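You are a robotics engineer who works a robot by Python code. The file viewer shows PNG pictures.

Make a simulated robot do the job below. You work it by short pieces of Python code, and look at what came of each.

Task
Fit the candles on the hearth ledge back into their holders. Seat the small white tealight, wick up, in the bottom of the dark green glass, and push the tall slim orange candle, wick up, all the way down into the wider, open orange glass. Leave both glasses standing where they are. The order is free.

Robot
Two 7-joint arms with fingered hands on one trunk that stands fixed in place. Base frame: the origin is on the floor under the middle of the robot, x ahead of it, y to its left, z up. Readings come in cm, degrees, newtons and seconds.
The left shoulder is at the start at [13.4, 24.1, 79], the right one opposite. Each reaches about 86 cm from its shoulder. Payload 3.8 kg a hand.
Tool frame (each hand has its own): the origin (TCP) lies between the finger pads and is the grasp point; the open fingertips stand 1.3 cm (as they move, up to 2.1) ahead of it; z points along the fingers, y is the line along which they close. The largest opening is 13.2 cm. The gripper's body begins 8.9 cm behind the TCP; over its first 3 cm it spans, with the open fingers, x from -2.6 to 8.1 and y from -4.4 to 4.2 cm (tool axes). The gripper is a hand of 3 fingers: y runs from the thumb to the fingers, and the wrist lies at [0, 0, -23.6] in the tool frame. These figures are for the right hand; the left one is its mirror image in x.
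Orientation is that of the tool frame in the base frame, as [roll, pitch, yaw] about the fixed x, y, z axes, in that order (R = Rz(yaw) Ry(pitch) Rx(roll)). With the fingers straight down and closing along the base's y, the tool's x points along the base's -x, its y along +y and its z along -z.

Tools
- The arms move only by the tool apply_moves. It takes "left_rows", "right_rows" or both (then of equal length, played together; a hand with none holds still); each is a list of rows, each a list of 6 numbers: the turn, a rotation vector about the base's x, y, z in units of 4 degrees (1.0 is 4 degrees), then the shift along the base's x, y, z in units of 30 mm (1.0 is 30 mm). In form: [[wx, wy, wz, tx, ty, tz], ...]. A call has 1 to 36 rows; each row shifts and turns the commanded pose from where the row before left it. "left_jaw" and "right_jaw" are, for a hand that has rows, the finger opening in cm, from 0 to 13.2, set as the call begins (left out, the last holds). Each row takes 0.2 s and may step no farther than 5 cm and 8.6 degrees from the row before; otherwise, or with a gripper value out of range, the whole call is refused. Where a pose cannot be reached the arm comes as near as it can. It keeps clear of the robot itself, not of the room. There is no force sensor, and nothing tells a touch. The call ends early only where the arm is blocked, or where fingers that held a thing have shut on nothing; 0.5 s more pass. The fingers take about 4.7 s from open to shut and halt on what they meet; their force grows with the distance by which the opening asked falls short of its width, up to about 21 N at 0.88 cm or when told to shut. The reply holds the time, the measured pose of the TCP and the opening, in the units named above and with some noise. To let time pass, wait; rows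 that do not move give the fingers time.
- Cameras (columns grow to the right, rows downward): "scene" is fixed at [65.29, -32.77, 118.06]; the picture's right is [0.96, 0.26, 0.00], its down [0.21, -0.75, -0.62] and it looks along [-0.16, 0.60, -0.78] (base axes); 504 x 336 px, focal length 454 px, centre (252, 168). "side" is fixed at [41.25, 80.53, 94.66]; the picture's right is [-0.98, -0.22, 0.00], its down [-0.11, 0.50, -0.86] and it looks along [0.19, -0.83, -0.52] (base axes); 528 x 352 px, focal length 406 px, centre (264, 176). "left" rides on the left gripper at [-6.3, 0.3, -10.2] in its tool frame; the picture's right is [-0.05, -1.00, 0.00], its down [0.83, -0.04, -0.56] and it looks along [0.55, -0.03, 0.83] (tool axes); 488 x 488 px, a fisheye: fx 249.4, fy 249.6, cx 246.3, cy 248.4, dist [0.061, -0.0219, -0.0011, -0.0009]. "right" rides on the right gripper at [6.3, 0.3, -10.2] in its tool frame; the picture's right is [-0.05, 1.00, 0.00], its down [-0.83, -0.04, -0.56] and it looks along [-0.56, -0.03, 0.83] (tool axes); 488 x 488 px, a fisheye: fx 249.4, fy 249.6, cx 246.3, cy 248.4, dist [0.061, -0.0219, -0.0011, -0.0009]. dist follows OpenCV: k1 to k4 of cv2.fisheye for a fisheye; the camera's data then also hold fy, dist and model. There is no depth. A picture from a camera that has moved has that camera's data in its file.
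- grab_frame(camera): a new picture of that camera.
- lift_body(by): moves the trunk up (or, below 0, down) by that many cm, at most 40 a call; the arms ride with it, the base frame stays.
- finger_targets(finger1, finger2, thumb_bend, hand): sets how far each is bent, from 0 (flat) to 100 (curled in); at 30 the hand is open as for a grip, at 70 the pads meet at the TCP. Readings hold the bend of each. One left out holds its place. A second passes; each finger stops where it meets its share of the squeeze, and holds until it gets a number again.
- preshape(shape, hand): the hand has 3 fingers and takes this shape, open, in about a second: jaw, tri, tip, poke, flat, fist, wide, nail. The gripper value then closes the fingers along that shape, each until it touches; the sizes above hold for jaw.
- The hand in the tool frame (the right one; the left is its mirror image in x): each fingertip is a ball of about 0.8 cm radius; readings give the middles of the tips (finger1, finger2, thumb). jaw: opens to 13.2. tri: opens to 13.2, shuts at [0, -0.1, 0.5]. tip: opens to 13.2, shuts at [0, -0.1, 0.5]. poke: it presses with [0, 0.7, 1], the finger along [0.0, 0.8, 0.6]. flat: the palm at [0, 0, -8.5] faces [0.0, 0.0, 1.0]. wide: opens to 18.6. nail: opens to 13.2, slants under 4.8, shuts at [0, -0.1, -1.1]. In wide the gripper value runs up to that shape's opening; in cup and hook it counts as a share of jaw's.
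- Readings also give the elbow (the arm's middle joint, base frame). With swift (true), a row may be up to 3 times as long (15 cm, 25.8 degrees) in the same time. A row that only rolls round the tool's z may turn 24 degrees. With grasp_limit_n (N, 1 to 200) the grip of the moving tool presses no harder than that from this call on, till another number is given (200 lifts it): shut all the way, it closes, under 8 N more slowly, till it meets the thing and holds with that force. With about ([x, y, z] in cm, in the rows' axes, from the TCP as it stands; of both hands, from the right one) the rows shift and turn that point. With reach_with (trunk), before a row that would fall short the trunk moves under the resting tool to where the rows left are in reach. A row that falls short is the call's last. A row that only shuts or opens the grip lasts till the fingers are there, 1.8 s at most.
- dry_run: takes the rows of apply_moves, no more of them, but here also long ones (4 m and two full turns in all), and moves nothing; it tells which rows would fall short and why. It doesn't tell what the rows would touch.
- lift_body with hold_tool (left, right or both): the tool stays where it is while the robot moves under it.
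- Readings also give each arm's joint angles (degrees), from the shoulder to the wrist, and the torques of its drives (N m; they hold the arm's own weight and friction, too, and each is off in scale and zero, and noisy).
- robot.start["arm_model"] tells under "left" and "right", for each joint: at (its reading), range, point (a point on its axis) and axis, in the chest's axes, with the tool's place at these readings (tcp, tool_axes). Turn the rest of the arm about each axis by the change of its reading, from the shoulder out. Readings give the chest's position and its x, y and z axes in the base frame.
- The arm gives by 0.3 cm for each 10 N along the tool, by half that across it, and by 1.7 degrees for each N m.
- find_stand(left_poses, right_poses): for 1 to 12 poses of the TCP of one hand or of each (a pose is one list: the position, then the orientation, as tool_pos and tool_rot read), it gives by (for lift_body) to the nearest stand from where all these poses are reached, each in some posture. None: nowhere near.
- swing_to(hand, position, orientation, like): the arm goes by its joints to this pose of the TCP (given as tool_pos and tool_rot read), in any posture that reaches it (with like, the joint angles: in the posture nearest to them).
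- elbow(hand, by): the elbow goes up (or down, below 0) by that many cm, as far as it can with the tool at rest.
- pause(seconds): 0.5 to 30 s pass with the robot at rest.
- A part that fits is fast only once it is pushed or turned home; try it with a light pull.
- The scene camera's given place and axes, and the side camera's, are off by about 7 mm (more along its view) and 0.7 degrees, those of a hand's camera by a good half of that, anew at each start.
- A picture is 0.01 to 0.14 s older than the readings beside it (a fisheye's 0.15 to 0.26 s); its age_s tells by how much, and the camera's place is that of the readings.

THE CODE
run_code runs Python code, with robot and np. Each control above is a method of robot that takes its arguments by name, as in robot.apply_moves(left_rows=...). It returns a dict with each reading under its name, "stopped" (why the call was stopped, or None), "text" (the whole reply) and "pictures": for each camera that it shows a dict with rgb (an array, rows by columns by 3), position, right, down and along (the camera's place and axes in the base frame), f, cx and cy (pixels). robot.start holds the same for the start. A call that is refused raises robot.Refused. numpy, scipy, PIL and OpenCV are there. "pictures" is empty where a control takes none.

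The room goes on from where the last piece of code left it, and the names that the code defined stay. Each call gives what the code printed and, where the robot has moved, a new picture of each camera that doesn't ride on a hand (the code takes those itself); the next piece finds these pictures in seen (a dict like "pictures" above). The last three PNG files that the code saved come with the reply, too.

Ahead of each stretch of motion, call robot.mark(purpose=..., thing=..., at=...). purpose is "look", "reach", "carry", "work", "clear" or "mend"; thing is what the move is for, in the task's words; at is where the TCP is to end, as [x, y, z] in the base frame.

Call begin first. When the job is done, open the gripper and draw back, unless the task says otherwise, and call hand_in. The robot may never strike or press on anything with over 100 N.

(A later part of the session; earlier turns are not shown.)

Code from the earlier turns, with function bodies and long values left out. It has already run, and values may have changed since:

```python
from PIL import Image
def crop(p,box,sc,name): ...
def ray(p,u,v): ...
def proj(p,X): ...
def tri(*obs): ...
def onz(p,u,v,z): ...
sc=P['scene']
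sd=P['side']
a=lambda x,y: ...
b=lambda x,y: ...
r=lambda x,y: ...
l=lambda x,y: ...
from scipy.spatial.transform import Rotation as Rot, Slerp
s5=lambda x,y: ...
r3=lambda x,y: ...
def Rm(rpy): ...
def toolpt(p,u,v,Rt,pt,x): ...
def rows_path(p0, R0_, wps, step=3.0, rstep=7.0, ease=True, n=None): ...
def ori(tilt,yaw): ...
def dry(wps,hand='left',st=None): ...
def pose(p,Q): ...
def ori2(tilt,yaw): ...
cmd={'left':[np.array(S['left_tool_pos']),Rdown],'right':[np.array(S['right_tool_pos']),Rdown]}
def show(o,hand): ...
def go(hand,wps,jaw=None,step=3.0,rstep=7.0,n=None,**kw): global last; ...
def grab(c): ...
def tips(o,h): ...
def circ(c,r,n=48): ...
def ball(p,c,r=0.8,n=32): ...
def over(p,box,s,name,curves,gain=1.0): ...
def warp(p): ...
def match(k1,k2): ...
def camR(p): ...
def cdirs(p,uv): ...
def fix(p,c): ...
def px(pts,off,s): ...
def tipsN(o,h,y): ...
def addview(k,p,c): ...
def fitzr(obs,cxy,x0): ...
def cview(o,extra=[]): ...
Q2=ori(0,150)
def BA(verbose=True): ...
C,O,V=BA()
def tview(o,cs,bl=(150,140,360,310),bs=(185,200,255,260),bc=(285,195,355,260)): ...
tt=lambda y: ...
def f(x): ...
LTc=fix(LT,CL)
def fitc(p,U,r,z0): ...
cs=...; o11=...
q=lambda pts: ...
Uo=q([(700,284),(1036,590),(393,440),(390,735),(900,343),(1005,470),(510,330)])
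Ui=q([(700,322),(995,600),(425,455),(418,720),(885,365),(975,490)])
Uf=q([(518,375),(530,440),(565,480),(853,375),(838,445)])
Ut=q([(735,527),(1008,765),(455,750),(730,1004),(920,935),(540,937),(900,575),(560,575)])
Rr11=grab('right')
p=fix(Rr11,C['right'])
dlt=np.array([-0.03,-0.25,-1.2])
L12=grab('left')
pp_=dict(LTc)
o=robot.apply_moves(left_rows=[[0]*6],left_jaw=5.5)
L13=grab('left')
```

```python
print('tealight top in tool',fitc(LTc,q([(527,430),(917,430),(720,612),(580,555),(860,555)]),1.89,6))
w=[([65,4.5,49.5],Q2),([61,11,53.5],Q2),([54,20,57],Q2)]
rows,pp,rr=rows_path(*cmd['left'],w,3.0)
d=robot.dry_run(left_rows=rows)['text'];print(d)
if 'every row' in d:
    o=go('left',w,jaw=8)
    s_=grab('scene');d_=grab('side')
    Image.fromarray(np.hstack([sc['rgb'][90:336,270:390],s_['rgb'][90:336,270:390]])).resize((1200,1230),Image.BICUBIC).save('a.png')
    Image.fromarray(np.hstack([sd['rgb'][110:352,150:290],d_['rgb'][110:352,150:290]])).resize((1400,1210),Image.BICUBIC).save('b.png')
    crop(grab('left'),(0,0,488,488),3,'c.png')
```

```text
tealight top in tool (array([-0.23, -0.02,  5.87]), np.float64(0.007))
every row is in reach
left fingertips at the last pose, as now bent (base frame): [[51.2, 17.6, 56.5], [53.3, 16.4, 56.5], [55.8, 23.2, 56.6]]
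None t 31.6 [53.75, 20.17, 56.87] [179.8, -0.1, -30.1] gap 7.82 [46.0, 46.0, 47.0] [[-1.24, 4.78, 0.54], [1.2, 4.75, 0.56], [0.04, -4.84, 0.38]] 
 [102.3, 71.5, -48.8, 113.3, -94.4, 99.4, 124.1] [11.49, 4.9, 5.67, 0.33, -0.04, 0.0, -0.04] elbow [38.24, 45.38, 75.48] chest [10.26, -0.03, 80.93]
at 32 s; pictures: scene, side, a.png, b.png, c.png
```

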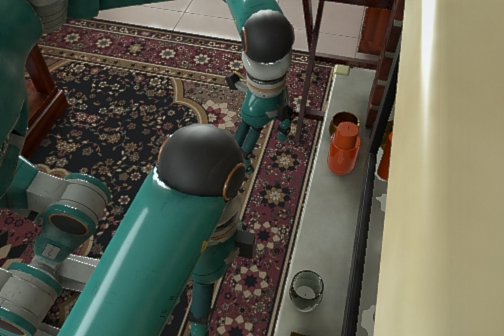

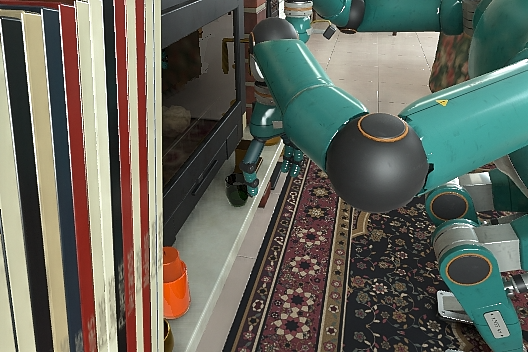

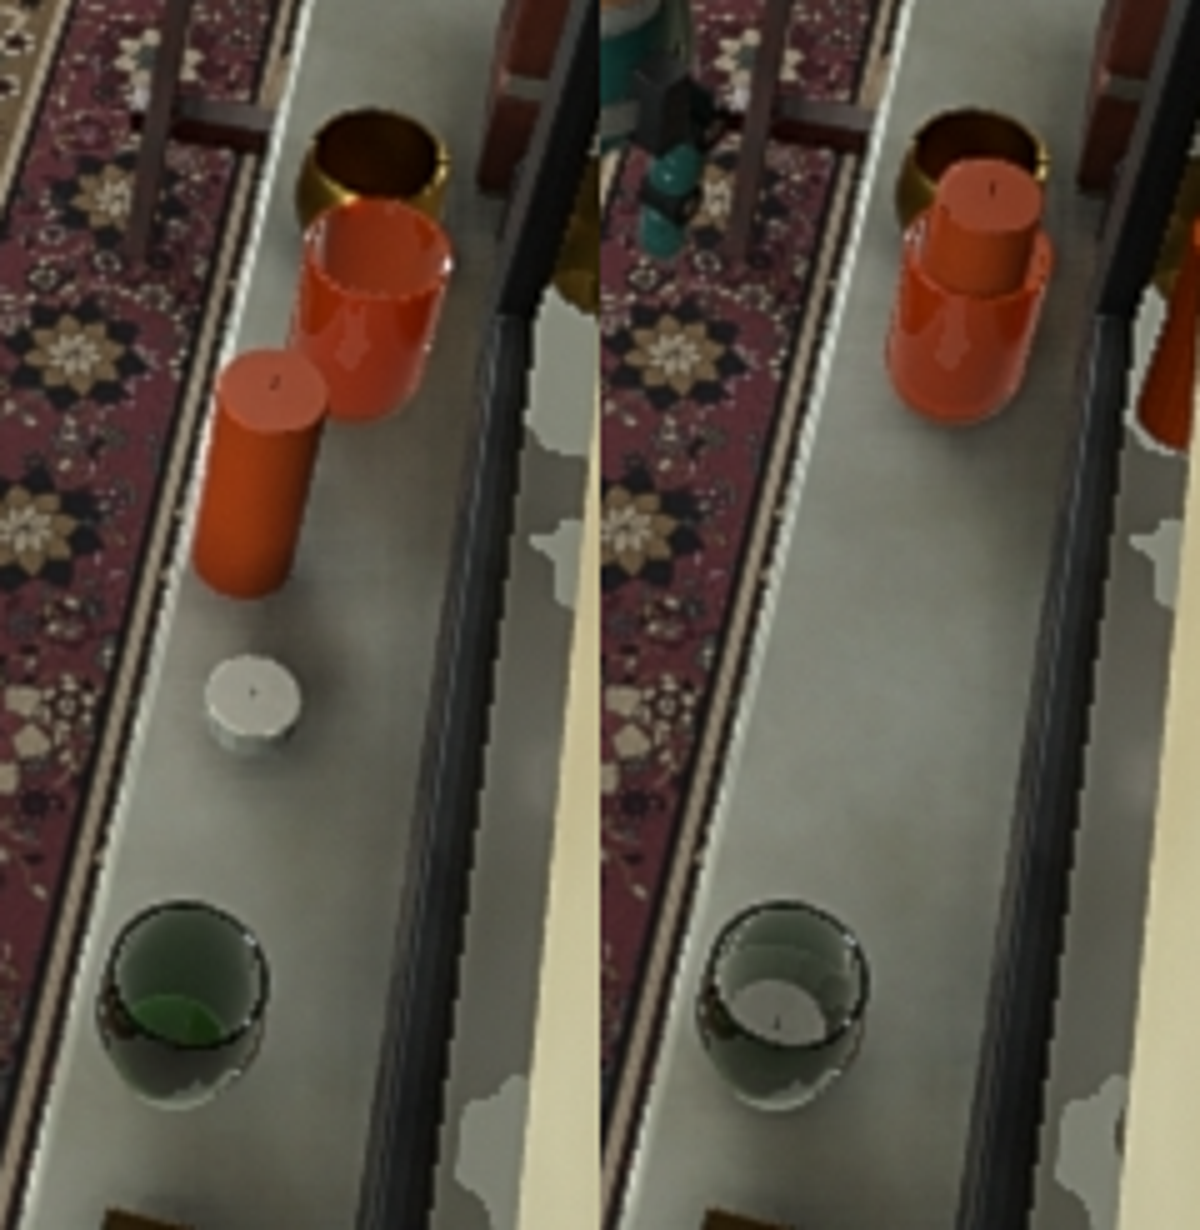

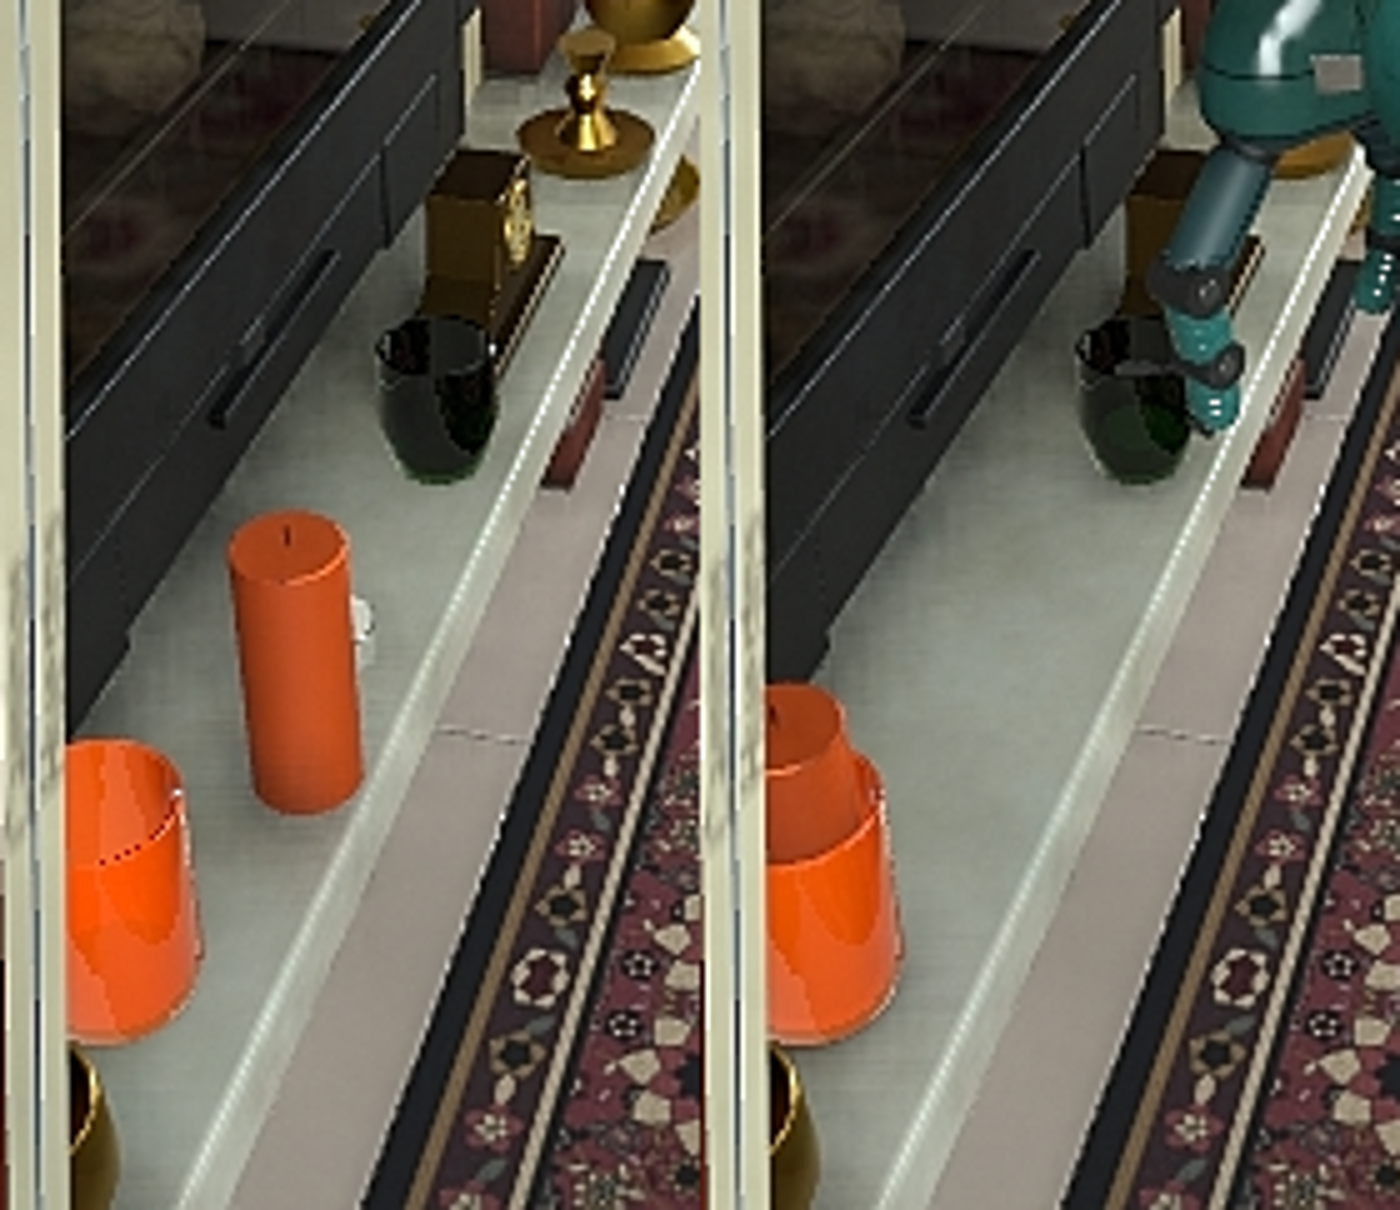

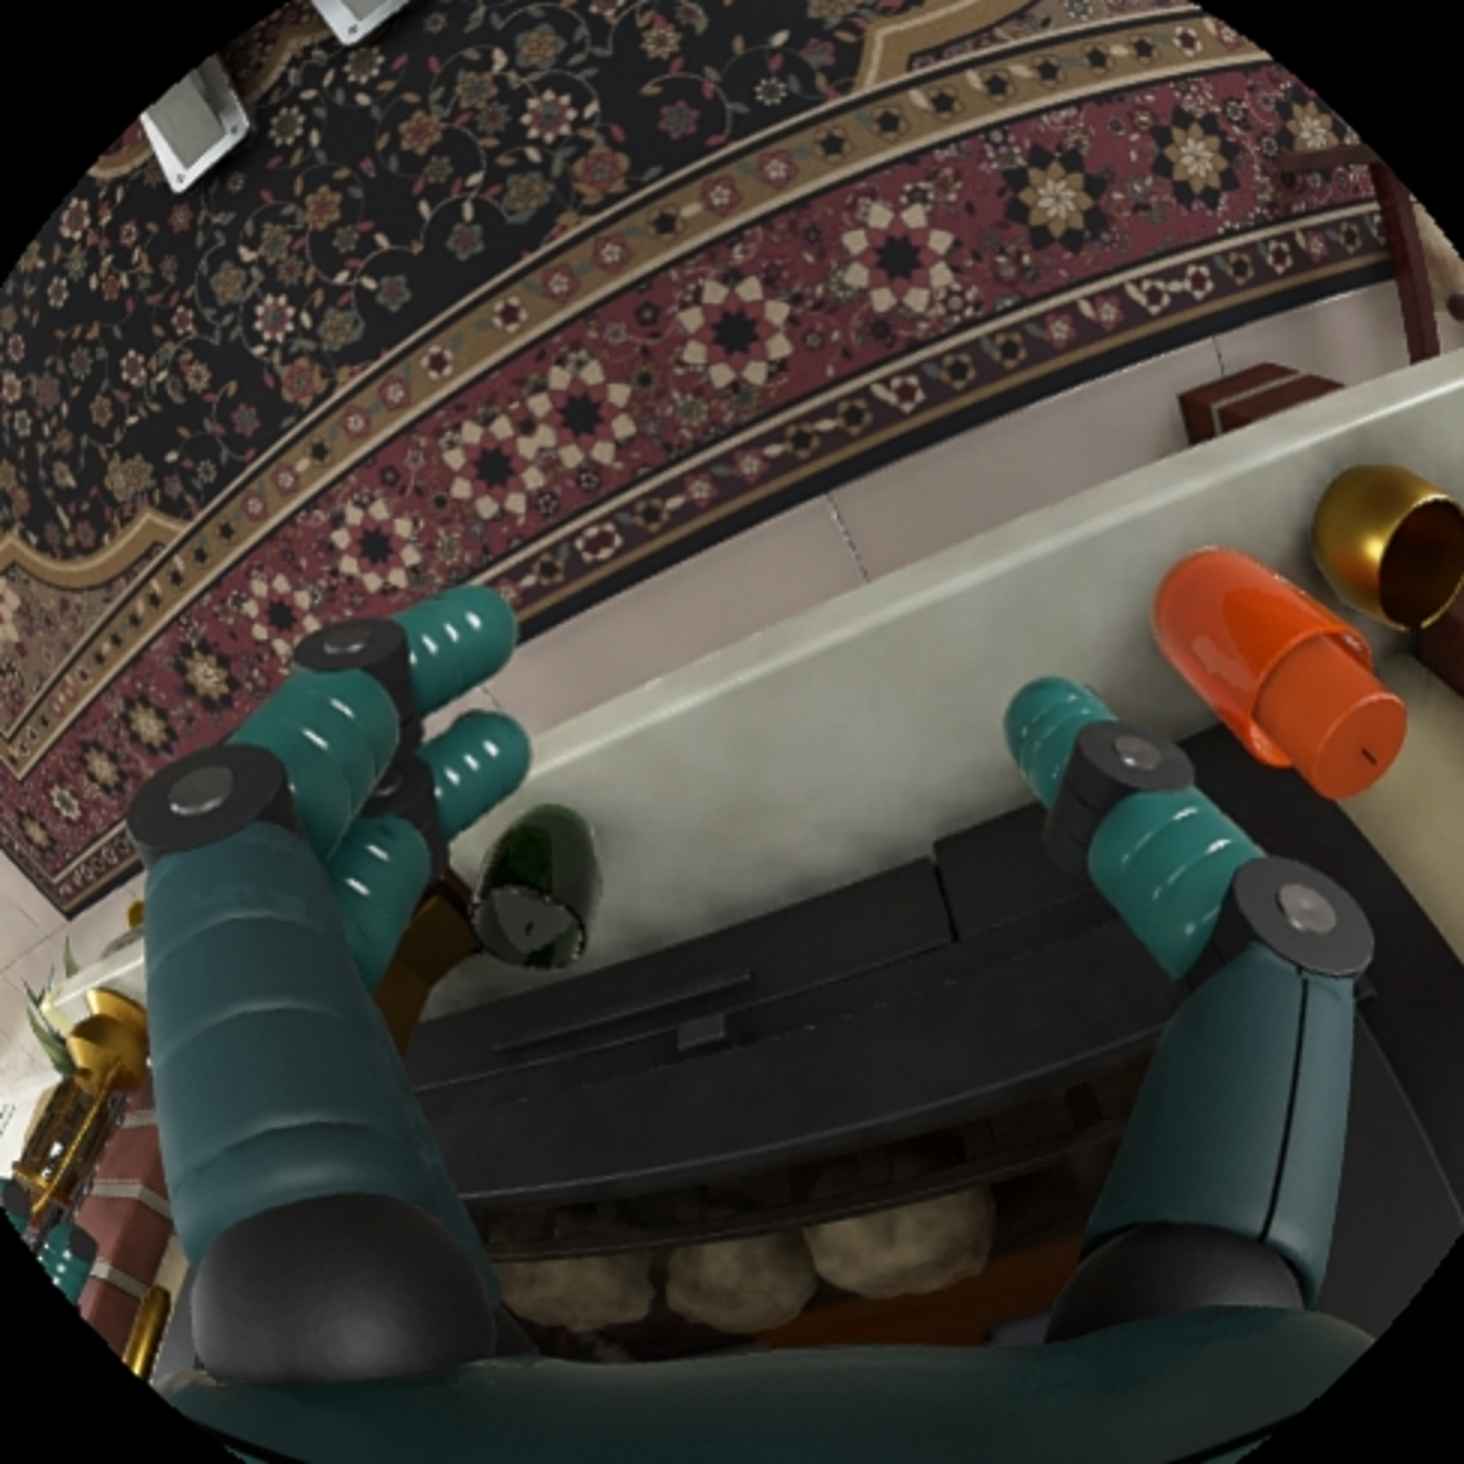

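Request:
hand_in()

```text
Handed in.
```

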